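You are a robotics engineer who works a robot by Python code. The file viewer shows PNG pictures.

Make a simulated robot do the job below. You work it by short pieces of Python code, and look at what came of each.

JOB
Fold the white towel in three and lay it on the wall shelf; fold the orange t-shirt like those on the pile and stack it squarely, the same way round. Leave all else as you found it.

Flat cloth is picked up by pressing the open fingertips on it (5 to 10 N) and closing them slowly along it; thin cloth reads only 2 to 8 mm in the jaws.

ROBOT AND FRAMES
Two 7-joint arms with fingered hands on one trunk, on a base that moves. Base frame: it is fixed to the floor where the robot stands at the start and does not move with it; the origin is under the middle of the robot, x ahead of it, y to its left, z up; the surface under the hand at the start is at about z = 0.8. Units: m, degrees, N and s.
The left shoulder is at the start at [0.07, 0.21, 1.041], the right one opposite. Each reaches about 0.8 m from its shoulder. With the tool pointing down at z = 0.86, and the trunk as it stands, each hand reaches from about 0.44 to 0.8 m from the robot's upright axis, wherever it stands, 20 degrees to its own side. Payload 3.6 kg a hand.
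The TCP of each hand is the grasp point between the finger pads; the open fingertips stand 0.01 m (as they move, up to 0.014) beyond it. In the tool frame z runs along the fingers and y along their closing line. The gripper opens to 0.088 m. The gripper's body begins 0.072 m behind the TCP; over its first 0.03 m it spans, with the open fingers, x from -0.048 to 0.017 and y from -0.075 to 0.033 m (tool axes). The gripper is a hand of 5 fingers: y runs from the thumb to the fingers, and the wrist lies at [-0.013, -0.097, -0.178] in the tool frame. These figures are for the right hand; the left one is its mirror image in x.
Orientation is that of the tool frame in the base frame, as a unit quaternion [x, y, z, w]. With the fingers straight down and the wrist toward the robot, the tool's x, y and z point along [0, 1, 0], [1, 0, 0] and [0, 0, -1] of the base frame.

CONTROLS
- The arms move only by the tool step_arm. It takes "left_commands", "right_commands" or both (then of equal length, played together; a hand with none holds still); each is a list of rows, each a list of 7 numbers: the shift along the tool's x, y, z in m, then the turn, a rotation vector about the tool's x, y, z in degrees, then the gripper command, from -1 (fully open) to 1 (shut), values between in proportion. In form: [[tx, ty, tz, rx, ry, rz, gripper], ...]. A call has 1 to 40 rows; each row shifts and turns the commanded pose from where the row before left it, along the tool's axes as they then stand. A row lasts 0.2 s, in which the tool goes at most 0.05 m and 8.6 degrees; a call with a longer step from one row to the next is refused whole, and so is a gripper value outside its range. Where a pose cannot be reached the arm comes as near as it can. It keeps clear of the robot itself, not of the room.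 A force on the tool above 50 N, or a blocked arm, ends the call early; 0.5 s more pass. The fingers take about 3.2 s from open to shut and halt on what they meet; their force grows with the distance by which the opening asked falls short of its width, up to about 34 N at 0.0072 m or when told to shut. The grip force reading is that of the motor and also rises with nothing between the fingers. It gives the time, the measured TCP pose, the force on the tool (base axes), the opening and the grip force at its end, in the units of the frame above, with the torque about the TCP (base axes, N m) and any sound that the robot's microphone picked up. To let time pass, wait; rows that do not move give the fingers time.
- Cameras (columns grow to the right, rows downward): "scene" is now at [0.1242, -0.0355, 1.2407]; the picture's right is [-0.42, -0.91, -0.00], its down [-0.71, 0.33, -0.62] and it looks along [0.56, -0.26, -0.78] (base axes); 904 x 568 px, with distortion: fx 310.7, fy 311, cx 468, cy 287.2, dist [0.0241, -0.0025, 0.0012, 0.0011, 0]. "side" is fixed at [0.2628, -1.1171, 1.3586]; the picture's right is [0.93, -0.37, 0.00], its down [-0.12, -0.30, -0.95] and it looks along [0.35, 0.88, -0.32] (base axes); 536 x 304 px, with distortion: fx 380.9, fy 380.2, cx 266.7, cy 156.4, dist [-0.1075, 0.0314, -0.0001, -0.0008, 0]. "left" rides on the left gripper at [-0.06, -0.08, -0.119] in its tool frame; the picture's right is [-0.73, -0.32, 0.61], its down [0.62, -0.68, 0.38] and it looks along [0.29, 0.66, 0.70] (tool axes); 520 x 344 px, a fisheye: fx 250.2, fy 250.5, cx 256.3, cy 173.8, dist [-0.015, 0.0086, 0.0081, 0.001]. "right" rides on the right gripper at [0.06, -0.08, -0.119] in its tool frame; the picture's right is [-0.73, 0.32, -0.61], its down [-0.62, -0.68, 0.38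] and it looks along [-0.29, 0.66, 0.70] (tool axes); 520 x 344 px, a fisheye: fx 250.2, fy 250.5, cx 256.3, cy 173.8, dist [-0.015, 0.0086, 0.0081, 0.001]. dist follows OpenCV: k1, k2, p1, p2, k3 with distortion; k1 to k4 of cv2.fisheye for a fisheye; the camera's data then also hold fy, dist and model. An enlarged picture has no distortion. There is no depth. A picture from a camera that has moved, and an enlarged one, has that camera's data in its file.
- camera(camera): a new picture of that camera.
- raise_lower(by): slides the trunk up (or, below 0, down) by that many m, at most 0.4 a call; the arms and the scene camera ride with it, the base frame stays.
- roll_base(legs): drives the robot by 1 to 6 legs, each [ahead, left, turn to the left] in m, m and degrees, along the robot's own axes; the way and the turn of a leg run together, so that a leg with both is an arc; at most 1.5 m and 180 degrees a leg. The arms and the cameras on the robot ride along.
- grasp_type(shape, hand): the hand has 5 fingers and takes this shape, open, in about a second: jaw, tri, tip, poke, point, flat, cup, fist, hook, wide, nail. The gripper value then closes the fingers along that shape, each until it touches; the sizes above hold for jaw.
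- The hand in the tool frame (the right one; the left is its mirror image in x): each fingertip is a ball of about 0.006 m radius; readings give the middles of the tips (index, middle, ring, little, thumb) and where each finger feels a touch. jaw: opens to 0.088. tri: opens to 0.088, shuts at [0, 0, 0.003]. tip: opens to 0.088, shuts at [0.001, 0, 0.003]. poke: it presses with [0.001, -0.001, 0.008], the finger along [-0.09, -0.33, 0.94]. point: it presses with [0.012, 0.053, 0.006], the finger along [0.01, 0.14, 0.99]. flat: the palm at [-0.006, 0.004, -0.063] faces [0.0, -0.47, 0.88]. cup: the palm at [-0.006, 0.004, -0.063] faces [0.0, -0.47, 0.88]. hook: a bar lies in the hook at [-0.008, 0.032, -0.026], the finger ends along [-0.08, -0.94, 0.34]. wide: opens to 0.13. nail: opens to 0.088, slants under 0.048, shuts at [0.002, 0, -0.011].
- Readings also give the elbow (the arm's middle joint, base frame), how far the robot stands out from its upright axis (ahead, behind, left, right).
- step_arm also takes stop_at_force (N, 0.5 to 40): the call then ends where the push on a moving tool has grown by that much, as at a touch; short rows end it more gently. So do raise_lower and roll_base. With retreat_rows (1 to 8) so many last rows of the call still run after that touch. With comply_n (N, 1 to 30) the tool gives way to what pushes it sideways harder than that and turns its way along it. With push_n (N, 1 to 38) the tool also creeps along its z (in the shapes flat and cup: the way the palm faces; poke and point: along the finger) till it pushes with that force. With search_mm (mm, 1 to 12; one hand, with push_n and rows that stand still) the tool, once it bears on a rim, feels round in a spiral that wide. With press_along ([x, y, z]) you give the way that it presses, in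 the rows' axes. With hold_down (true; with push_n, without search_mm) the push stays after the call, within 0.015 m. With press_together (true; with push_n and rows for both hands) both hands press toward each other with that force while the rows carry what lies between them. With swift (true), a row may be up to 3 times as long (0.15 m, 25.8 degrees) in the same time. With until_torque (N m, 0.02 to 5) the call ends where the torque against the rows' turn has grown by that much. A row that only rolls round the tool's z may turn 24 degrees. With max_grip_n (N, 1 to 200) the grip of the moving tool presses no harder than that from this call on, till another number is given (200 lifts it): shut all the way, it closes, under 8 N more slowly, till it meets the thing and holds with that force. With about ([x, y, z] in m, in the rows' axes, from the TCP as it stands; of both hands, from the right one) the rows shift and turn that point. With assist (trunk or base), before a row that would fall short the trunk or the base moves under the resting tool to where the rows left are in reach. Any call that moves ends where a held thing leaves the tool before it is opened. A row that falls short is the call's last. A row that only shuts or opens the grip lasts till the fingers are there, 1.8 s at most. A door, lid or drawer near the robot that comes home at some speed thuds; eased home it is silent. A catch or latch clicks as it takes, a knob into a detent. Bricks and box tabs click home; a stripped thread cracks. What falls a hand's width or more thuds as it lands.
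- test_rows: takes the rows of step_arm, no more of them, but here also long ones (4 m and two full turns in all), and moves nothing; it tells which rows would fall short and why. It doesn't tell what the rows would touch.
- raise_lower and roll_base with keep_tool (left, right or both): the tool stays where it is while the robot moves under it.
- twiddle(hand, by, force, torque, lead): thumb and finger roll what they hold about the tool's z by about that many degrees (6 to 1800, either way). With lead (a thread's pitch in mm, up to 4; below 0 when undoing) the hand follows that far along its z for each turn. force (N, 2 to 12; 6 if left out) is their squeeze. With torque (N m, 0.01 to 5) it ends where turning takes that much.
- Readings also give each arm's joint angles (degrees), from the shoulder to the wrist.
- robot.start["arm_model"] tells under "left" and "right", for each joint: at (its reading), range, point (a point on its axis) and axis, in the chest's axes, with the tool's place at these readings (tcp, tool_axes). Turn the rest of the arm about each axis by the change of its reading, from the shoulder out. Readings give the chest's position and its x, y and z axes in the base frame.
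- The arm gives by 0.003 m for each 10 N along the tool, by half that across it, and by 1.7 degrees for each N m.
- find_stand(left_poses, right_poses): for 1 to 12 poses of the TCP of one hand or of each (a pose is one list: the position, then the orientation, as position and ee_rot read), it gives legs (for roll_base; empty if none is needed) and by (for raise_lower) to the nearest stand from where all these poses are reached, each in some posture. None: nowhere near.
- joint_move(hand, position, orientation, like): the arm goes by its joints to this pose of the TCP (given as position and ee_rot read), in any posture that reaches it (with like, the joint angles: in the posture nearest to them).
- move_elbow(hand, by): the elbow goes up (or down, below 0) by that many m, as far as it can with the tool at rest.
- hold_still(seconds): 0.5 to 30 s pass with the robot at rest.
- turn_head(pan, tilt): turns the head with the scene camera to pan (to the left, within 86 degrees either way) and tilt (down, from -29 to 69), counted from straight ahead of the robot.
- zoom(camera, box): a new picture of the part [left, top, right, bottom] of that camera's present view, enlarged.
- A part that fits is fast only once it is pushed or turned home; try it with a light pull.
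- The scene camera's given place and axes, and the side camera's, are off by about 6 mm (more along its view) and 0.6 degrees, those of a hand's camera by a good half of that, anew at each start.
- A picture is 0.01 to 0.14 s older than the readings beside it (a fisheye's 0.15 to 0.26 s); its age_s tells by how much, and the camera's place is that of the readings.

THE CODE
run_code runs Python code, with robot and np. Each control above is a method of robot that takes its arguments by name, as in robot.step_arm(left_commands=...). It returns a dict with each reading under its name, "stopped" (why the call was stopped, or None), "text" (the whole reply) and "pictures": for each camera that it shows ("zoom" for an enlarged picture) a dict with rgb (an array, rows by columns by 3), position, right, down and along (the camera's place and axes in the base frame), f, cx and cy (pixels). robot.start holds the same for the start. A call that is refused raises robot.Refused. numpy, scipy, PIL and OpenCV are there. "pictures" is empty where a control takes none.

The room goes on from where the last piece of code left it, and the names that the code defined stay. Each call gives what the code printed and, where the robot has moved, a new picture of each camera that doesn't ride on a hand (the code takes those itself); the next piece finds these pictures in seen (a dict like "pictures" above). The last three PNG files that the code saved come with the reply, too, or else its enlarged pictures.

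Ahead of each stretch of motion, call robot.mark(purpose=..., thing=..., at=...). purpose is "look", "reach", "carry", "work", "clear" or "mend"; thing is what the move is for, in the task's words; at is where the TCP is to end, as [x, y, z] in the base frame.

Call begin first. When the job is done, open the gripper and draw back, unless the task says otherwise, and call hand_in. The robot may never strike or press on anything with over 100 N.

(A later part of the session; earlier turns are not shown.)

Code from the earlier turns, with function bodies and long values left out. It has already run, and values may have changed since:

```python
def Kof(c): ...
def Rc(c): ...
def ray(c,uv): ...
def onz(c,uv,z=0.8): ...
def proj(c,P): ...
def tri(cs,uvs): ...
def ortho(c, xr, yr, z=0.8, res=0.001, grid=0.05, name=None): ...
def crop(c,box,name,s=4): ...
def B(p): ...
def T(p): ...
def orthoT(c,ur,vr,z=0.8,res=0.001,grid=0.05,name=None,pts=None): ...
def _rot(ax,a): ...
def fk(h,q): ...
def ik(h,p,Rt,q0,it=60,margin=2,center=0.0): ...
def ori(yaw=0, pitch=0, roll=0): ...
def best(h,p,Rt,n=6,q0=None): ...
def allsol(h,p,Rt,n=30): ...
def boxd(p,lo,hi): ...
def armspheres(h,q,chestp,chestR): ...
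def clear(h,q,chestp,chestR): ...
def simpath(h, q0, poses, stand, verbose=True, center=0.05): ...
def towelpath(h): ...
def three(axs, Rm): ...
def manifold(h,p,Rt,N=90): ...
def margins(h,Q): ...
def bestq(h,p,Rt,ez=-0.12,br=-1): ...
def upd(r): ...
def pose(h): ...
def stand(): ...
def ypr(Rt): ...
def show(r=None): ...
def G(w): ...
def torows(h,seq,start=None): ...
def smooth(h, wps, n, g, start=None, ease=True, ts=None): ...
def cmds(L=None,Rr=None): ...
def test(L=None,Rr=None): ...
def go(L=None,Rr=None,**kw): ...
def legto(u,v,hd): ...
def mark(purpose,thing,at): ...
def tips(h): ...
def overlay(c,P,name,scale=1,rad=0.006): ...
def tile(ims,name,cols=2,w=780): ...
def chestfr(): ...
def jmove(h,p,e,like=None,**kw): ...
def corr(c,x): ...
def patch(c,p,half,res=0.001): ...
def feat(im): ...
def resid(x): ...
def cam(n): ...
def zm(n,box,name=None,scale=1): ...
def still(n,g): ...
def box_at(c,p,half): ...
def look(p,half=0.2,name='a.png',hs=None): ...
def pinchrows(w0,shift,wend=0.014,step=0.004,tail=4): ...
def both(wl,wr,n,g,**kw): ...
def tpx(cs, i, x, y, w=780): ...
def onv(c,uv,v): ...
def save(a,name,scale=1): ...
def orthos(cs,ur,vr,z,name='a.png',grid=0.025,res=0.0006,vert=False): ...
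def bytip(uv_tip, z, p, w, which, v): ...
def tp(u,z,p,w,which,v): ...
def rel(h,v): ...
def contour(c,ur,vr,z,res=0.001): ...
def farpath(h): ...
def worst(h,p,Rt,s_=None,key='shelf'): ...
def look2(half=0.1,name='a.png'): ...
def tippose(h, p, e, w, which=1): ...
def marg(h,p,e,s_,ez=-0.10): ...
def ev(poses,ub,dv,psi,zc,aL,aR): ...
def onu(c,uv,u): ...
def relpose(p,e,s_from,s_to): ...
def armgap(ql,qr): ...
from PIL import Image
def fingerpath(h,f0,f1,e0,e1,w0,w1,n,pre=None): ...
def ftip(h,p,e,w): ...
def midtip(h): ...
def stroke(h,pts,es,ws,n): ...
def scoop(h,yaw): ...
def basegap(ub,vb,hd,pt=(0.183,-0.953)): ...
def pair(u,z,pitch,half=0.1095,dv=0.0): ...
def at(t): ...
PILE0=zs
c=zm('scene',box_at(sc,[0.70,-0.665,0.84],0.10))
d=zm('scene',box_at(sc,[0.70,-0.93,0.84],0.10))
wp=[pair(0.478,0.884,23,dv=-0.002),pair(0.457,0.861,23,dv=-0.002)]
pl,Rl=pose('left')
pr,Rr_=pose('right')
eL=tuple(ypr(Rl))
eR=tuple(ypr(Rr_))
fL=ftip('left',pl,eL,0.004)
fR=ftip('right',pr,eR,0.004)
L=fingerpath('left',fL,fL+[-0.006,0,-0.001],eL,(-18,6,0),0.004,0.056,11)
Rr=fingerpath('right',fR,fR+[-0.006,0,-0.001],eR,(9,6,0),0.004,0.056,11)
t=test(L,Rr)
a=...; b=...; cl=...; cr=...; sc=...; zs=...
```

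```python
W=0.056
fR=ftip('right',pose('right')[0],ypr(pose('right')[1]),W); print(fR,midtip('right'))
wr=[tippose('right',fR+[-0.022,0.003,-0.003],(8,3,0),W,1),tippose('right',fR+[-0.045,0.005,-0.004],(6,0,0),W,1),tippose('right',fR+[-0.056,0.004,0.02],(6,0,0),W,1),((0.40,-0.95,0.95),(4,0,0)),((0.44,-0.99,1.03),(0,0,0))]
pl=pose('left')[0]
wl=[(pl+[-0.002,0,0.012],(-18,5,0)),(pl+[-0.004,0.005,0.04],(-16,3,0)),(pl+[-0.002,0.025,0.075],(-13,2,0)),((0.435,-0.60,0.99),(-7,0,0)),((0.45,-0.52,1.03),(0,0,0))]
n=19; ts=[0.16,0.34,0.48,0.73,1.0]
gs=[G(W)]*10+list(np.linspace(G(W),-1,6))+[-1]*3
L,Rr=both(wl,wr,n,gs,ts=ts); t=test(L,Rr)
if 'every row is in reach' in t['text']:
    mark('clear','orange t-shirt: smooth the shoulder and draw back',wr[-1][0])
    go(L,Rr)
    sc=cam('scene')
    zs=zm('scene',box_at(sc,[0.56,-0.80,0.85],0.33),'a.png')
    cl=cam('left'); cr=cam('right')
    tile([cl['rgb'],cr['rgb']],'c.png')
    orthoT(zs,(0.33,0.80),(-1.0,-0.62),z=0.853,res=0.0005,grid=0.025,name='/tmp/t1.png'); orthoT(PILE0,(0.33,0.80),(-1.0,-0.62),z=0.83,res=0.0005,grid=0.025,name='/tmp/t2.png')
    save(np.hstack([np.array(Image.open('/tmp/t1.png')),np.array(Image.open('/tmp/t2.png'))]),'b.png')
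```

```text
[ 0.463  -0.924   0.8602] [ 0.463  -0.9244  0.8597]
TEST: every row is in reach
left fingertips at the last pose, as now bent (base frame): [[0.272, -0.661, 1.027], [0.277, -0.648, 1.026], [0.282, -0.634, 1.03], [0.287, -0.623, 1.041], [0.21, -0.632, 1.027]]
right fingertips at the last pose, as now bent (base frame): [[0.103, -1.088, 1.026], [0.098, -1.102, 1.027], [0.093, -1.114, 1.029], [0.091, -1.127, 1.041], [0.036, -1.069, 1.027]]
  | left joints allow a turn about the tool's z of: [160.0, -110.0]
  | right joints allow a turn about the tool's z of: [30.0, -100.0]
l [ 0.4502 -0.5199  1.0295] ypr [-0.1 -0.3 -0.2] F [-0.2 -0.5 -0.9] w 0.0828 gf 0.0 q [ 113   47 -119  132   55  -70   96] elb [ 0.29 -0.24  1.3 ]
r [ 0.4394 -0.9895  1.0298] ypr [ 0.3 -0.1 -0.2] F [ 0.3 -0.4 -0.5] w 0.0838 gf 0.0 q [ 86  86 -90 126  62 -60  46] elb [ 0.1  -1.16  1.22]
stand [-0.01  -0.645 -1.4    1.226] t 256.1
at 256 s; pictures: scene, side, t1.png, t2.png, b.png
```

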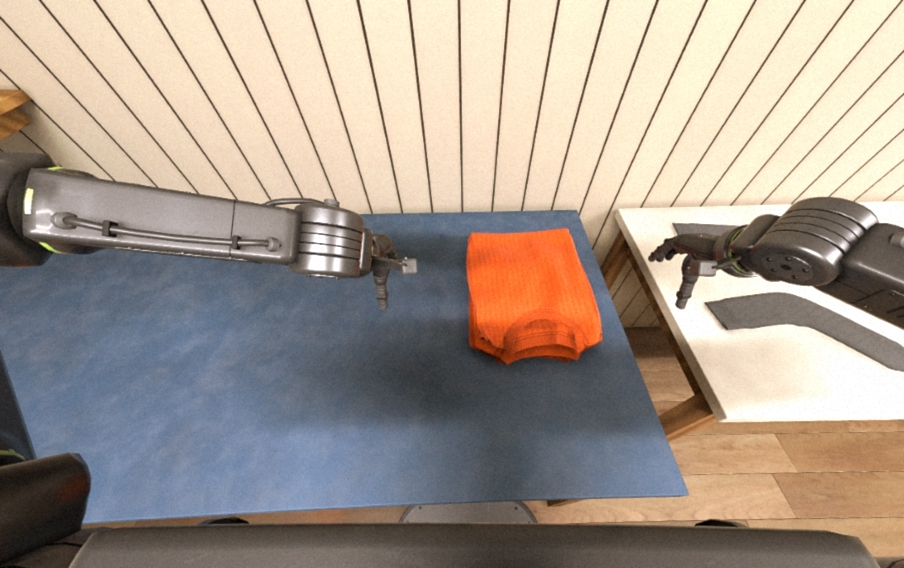

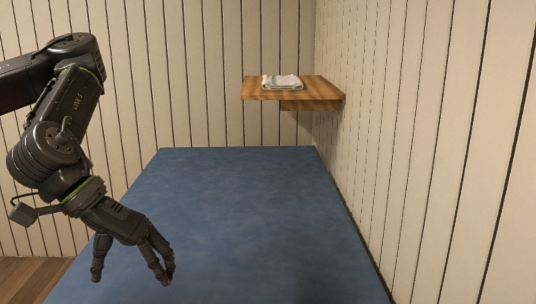

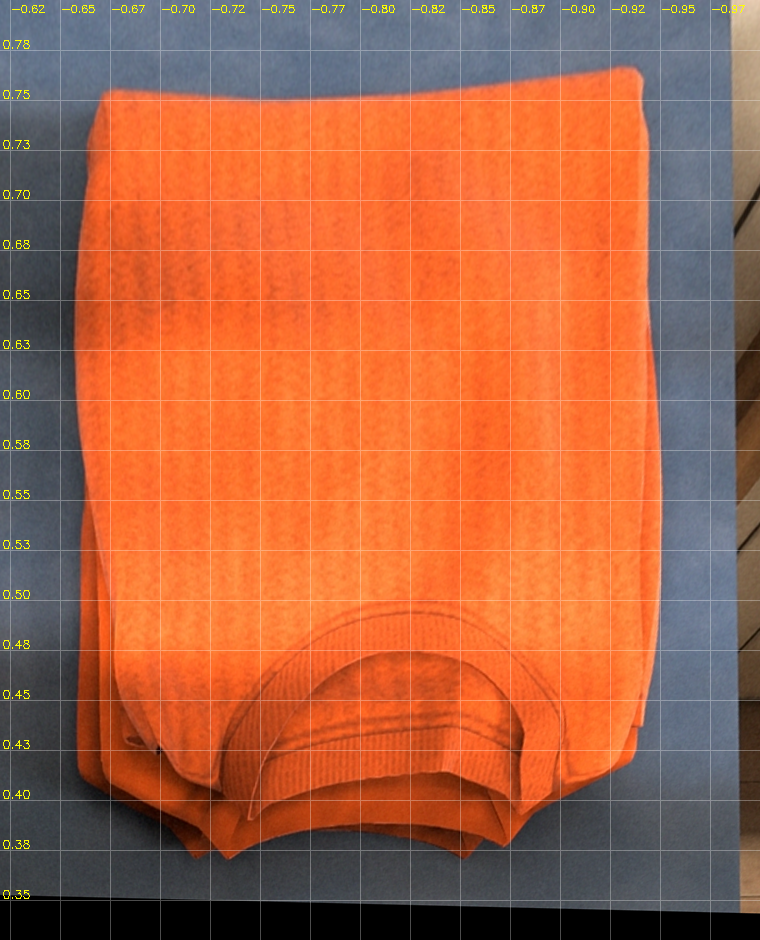

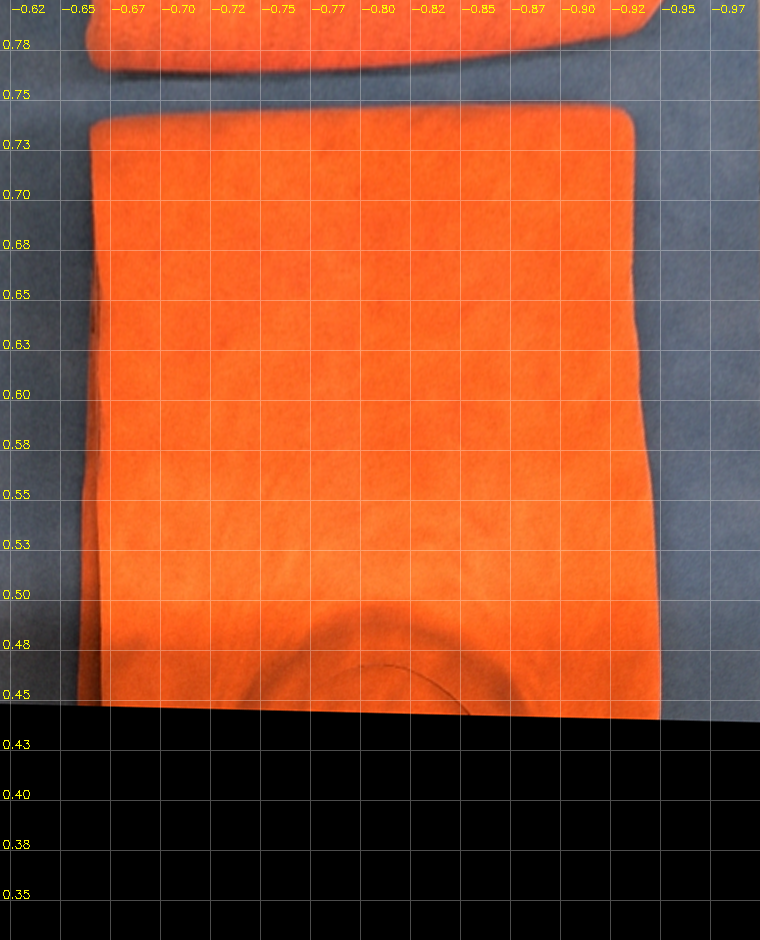

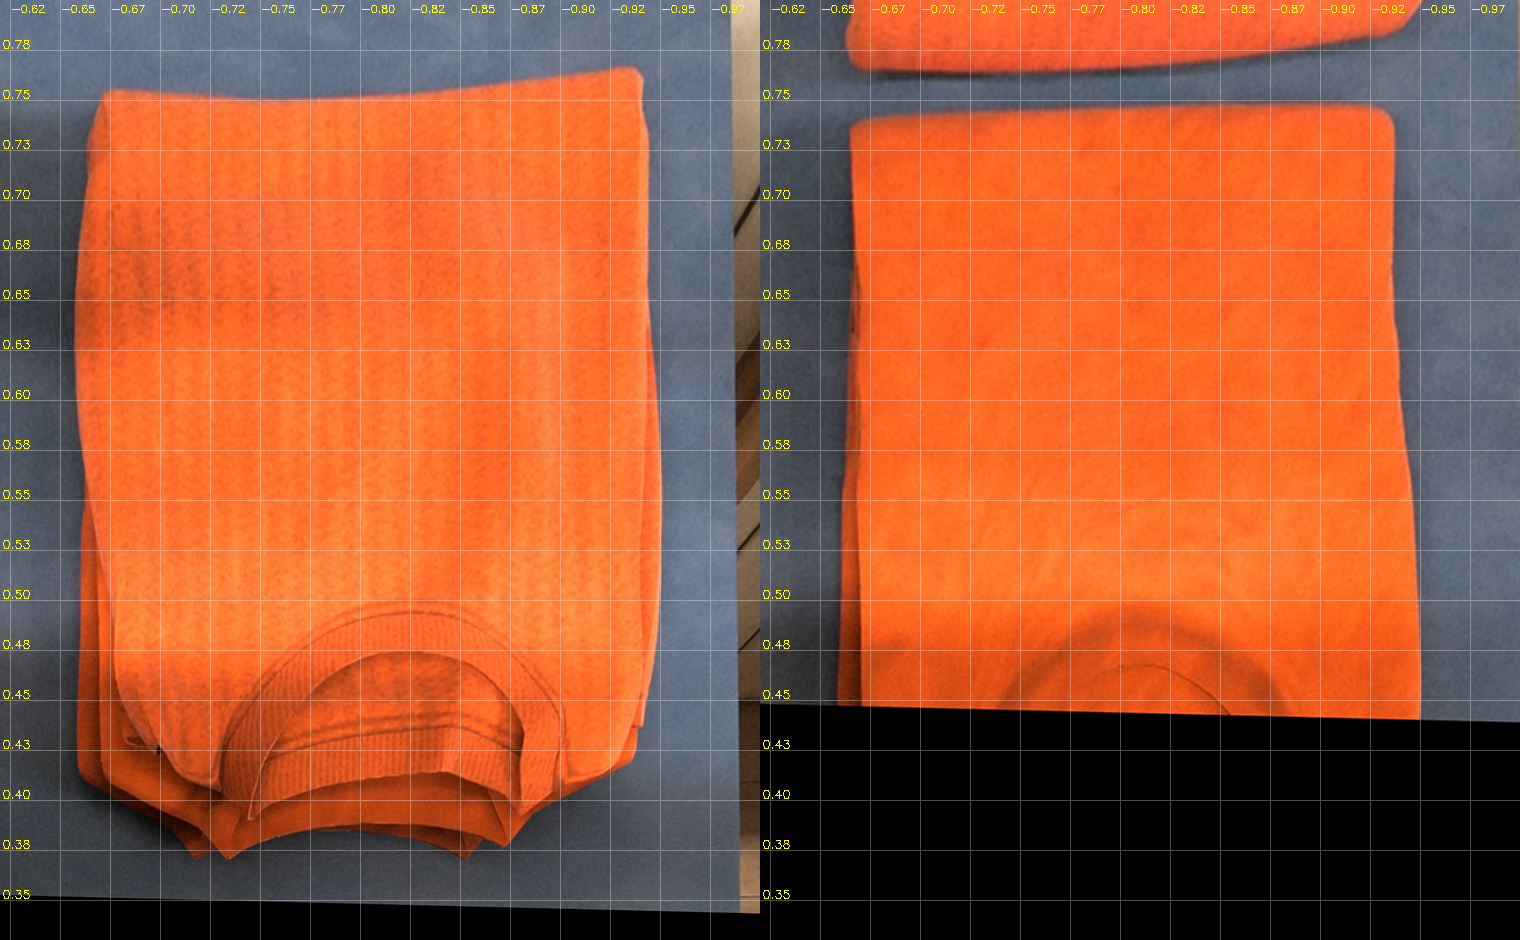

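```python
cl=cam('left'); cr=cam('right')
tw=zm('side',box_at(cam('side'),[0.72,0.55,1.15],0.22))
a=zm('left',[250,0,520,200]); b=zm('right',[0,20,280,300])
tile([cl['rgb'],cr['rgb'],zs['rgb'],tw['rgb']],'a.png')
tile([a['rgb'],b['rgb']],'b.png')
```

```text
at 256 s; pictures: a.png, b.png
```

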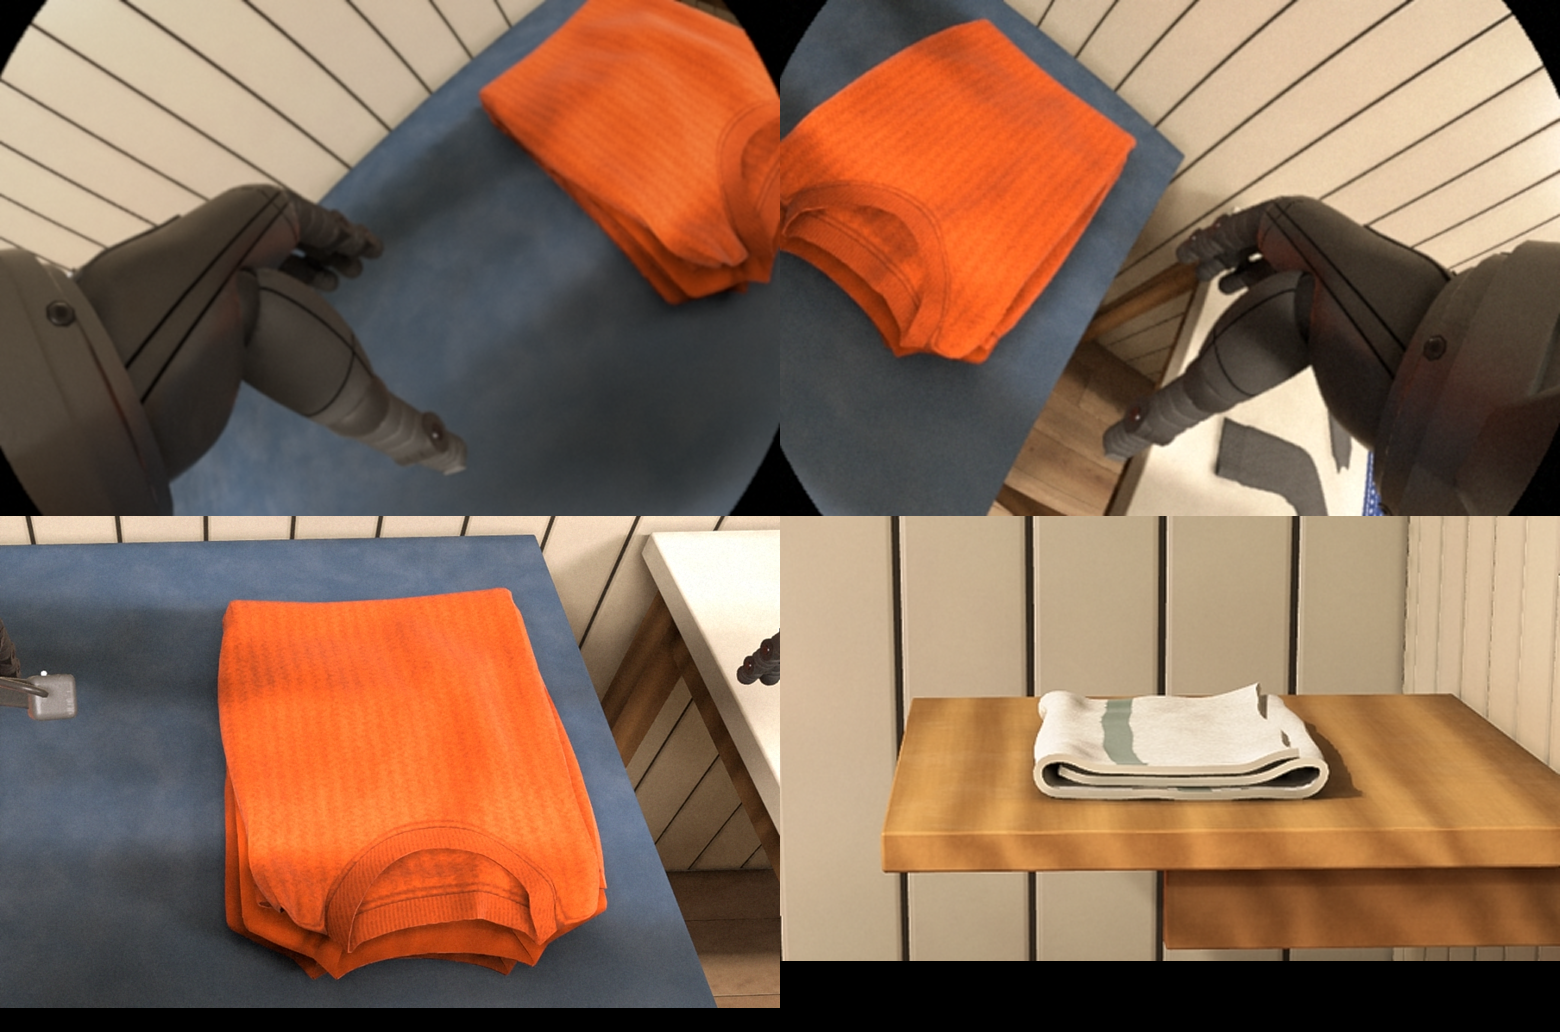

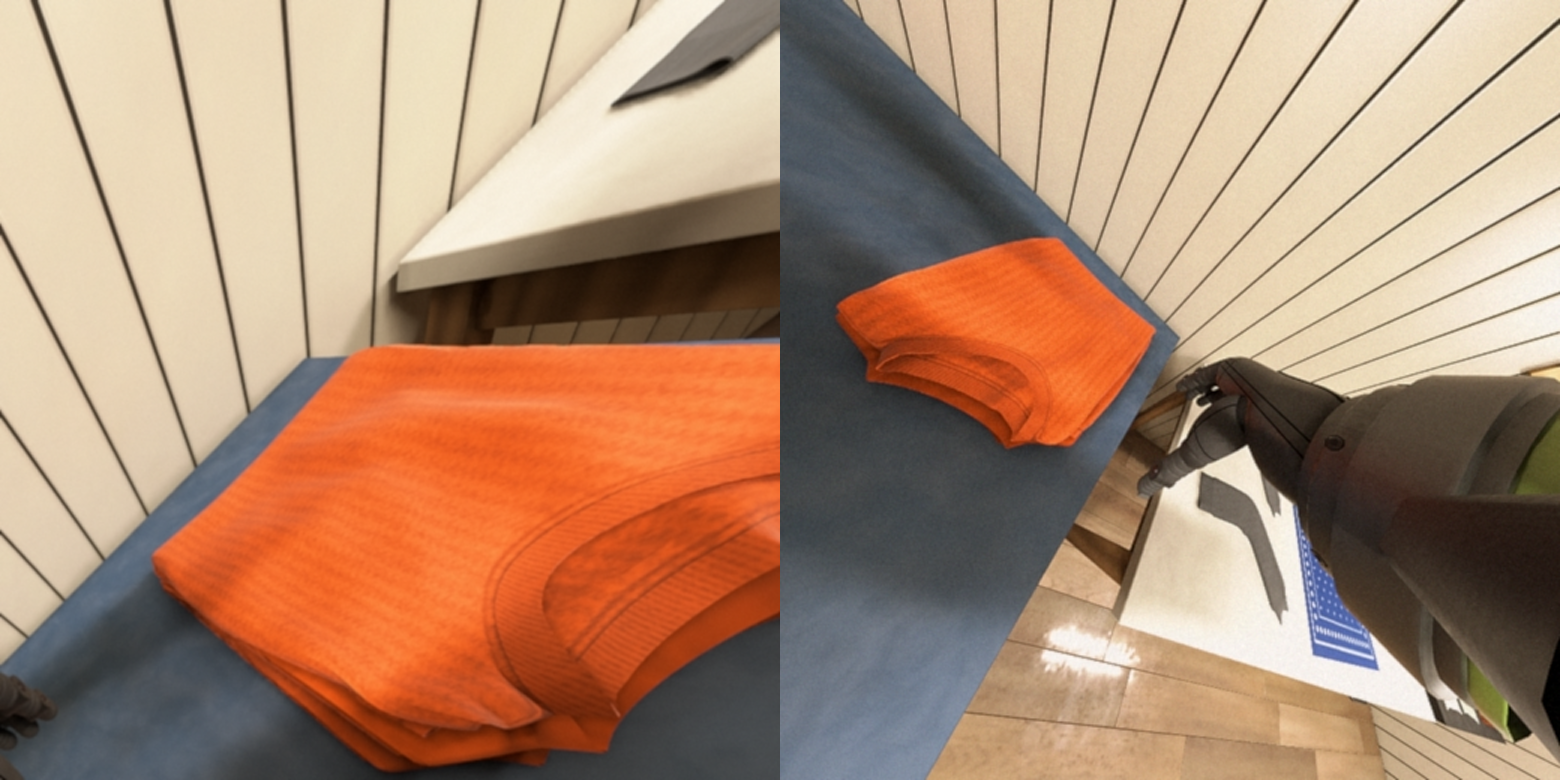

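Request:
hand_in()

```text
Handed in.
```

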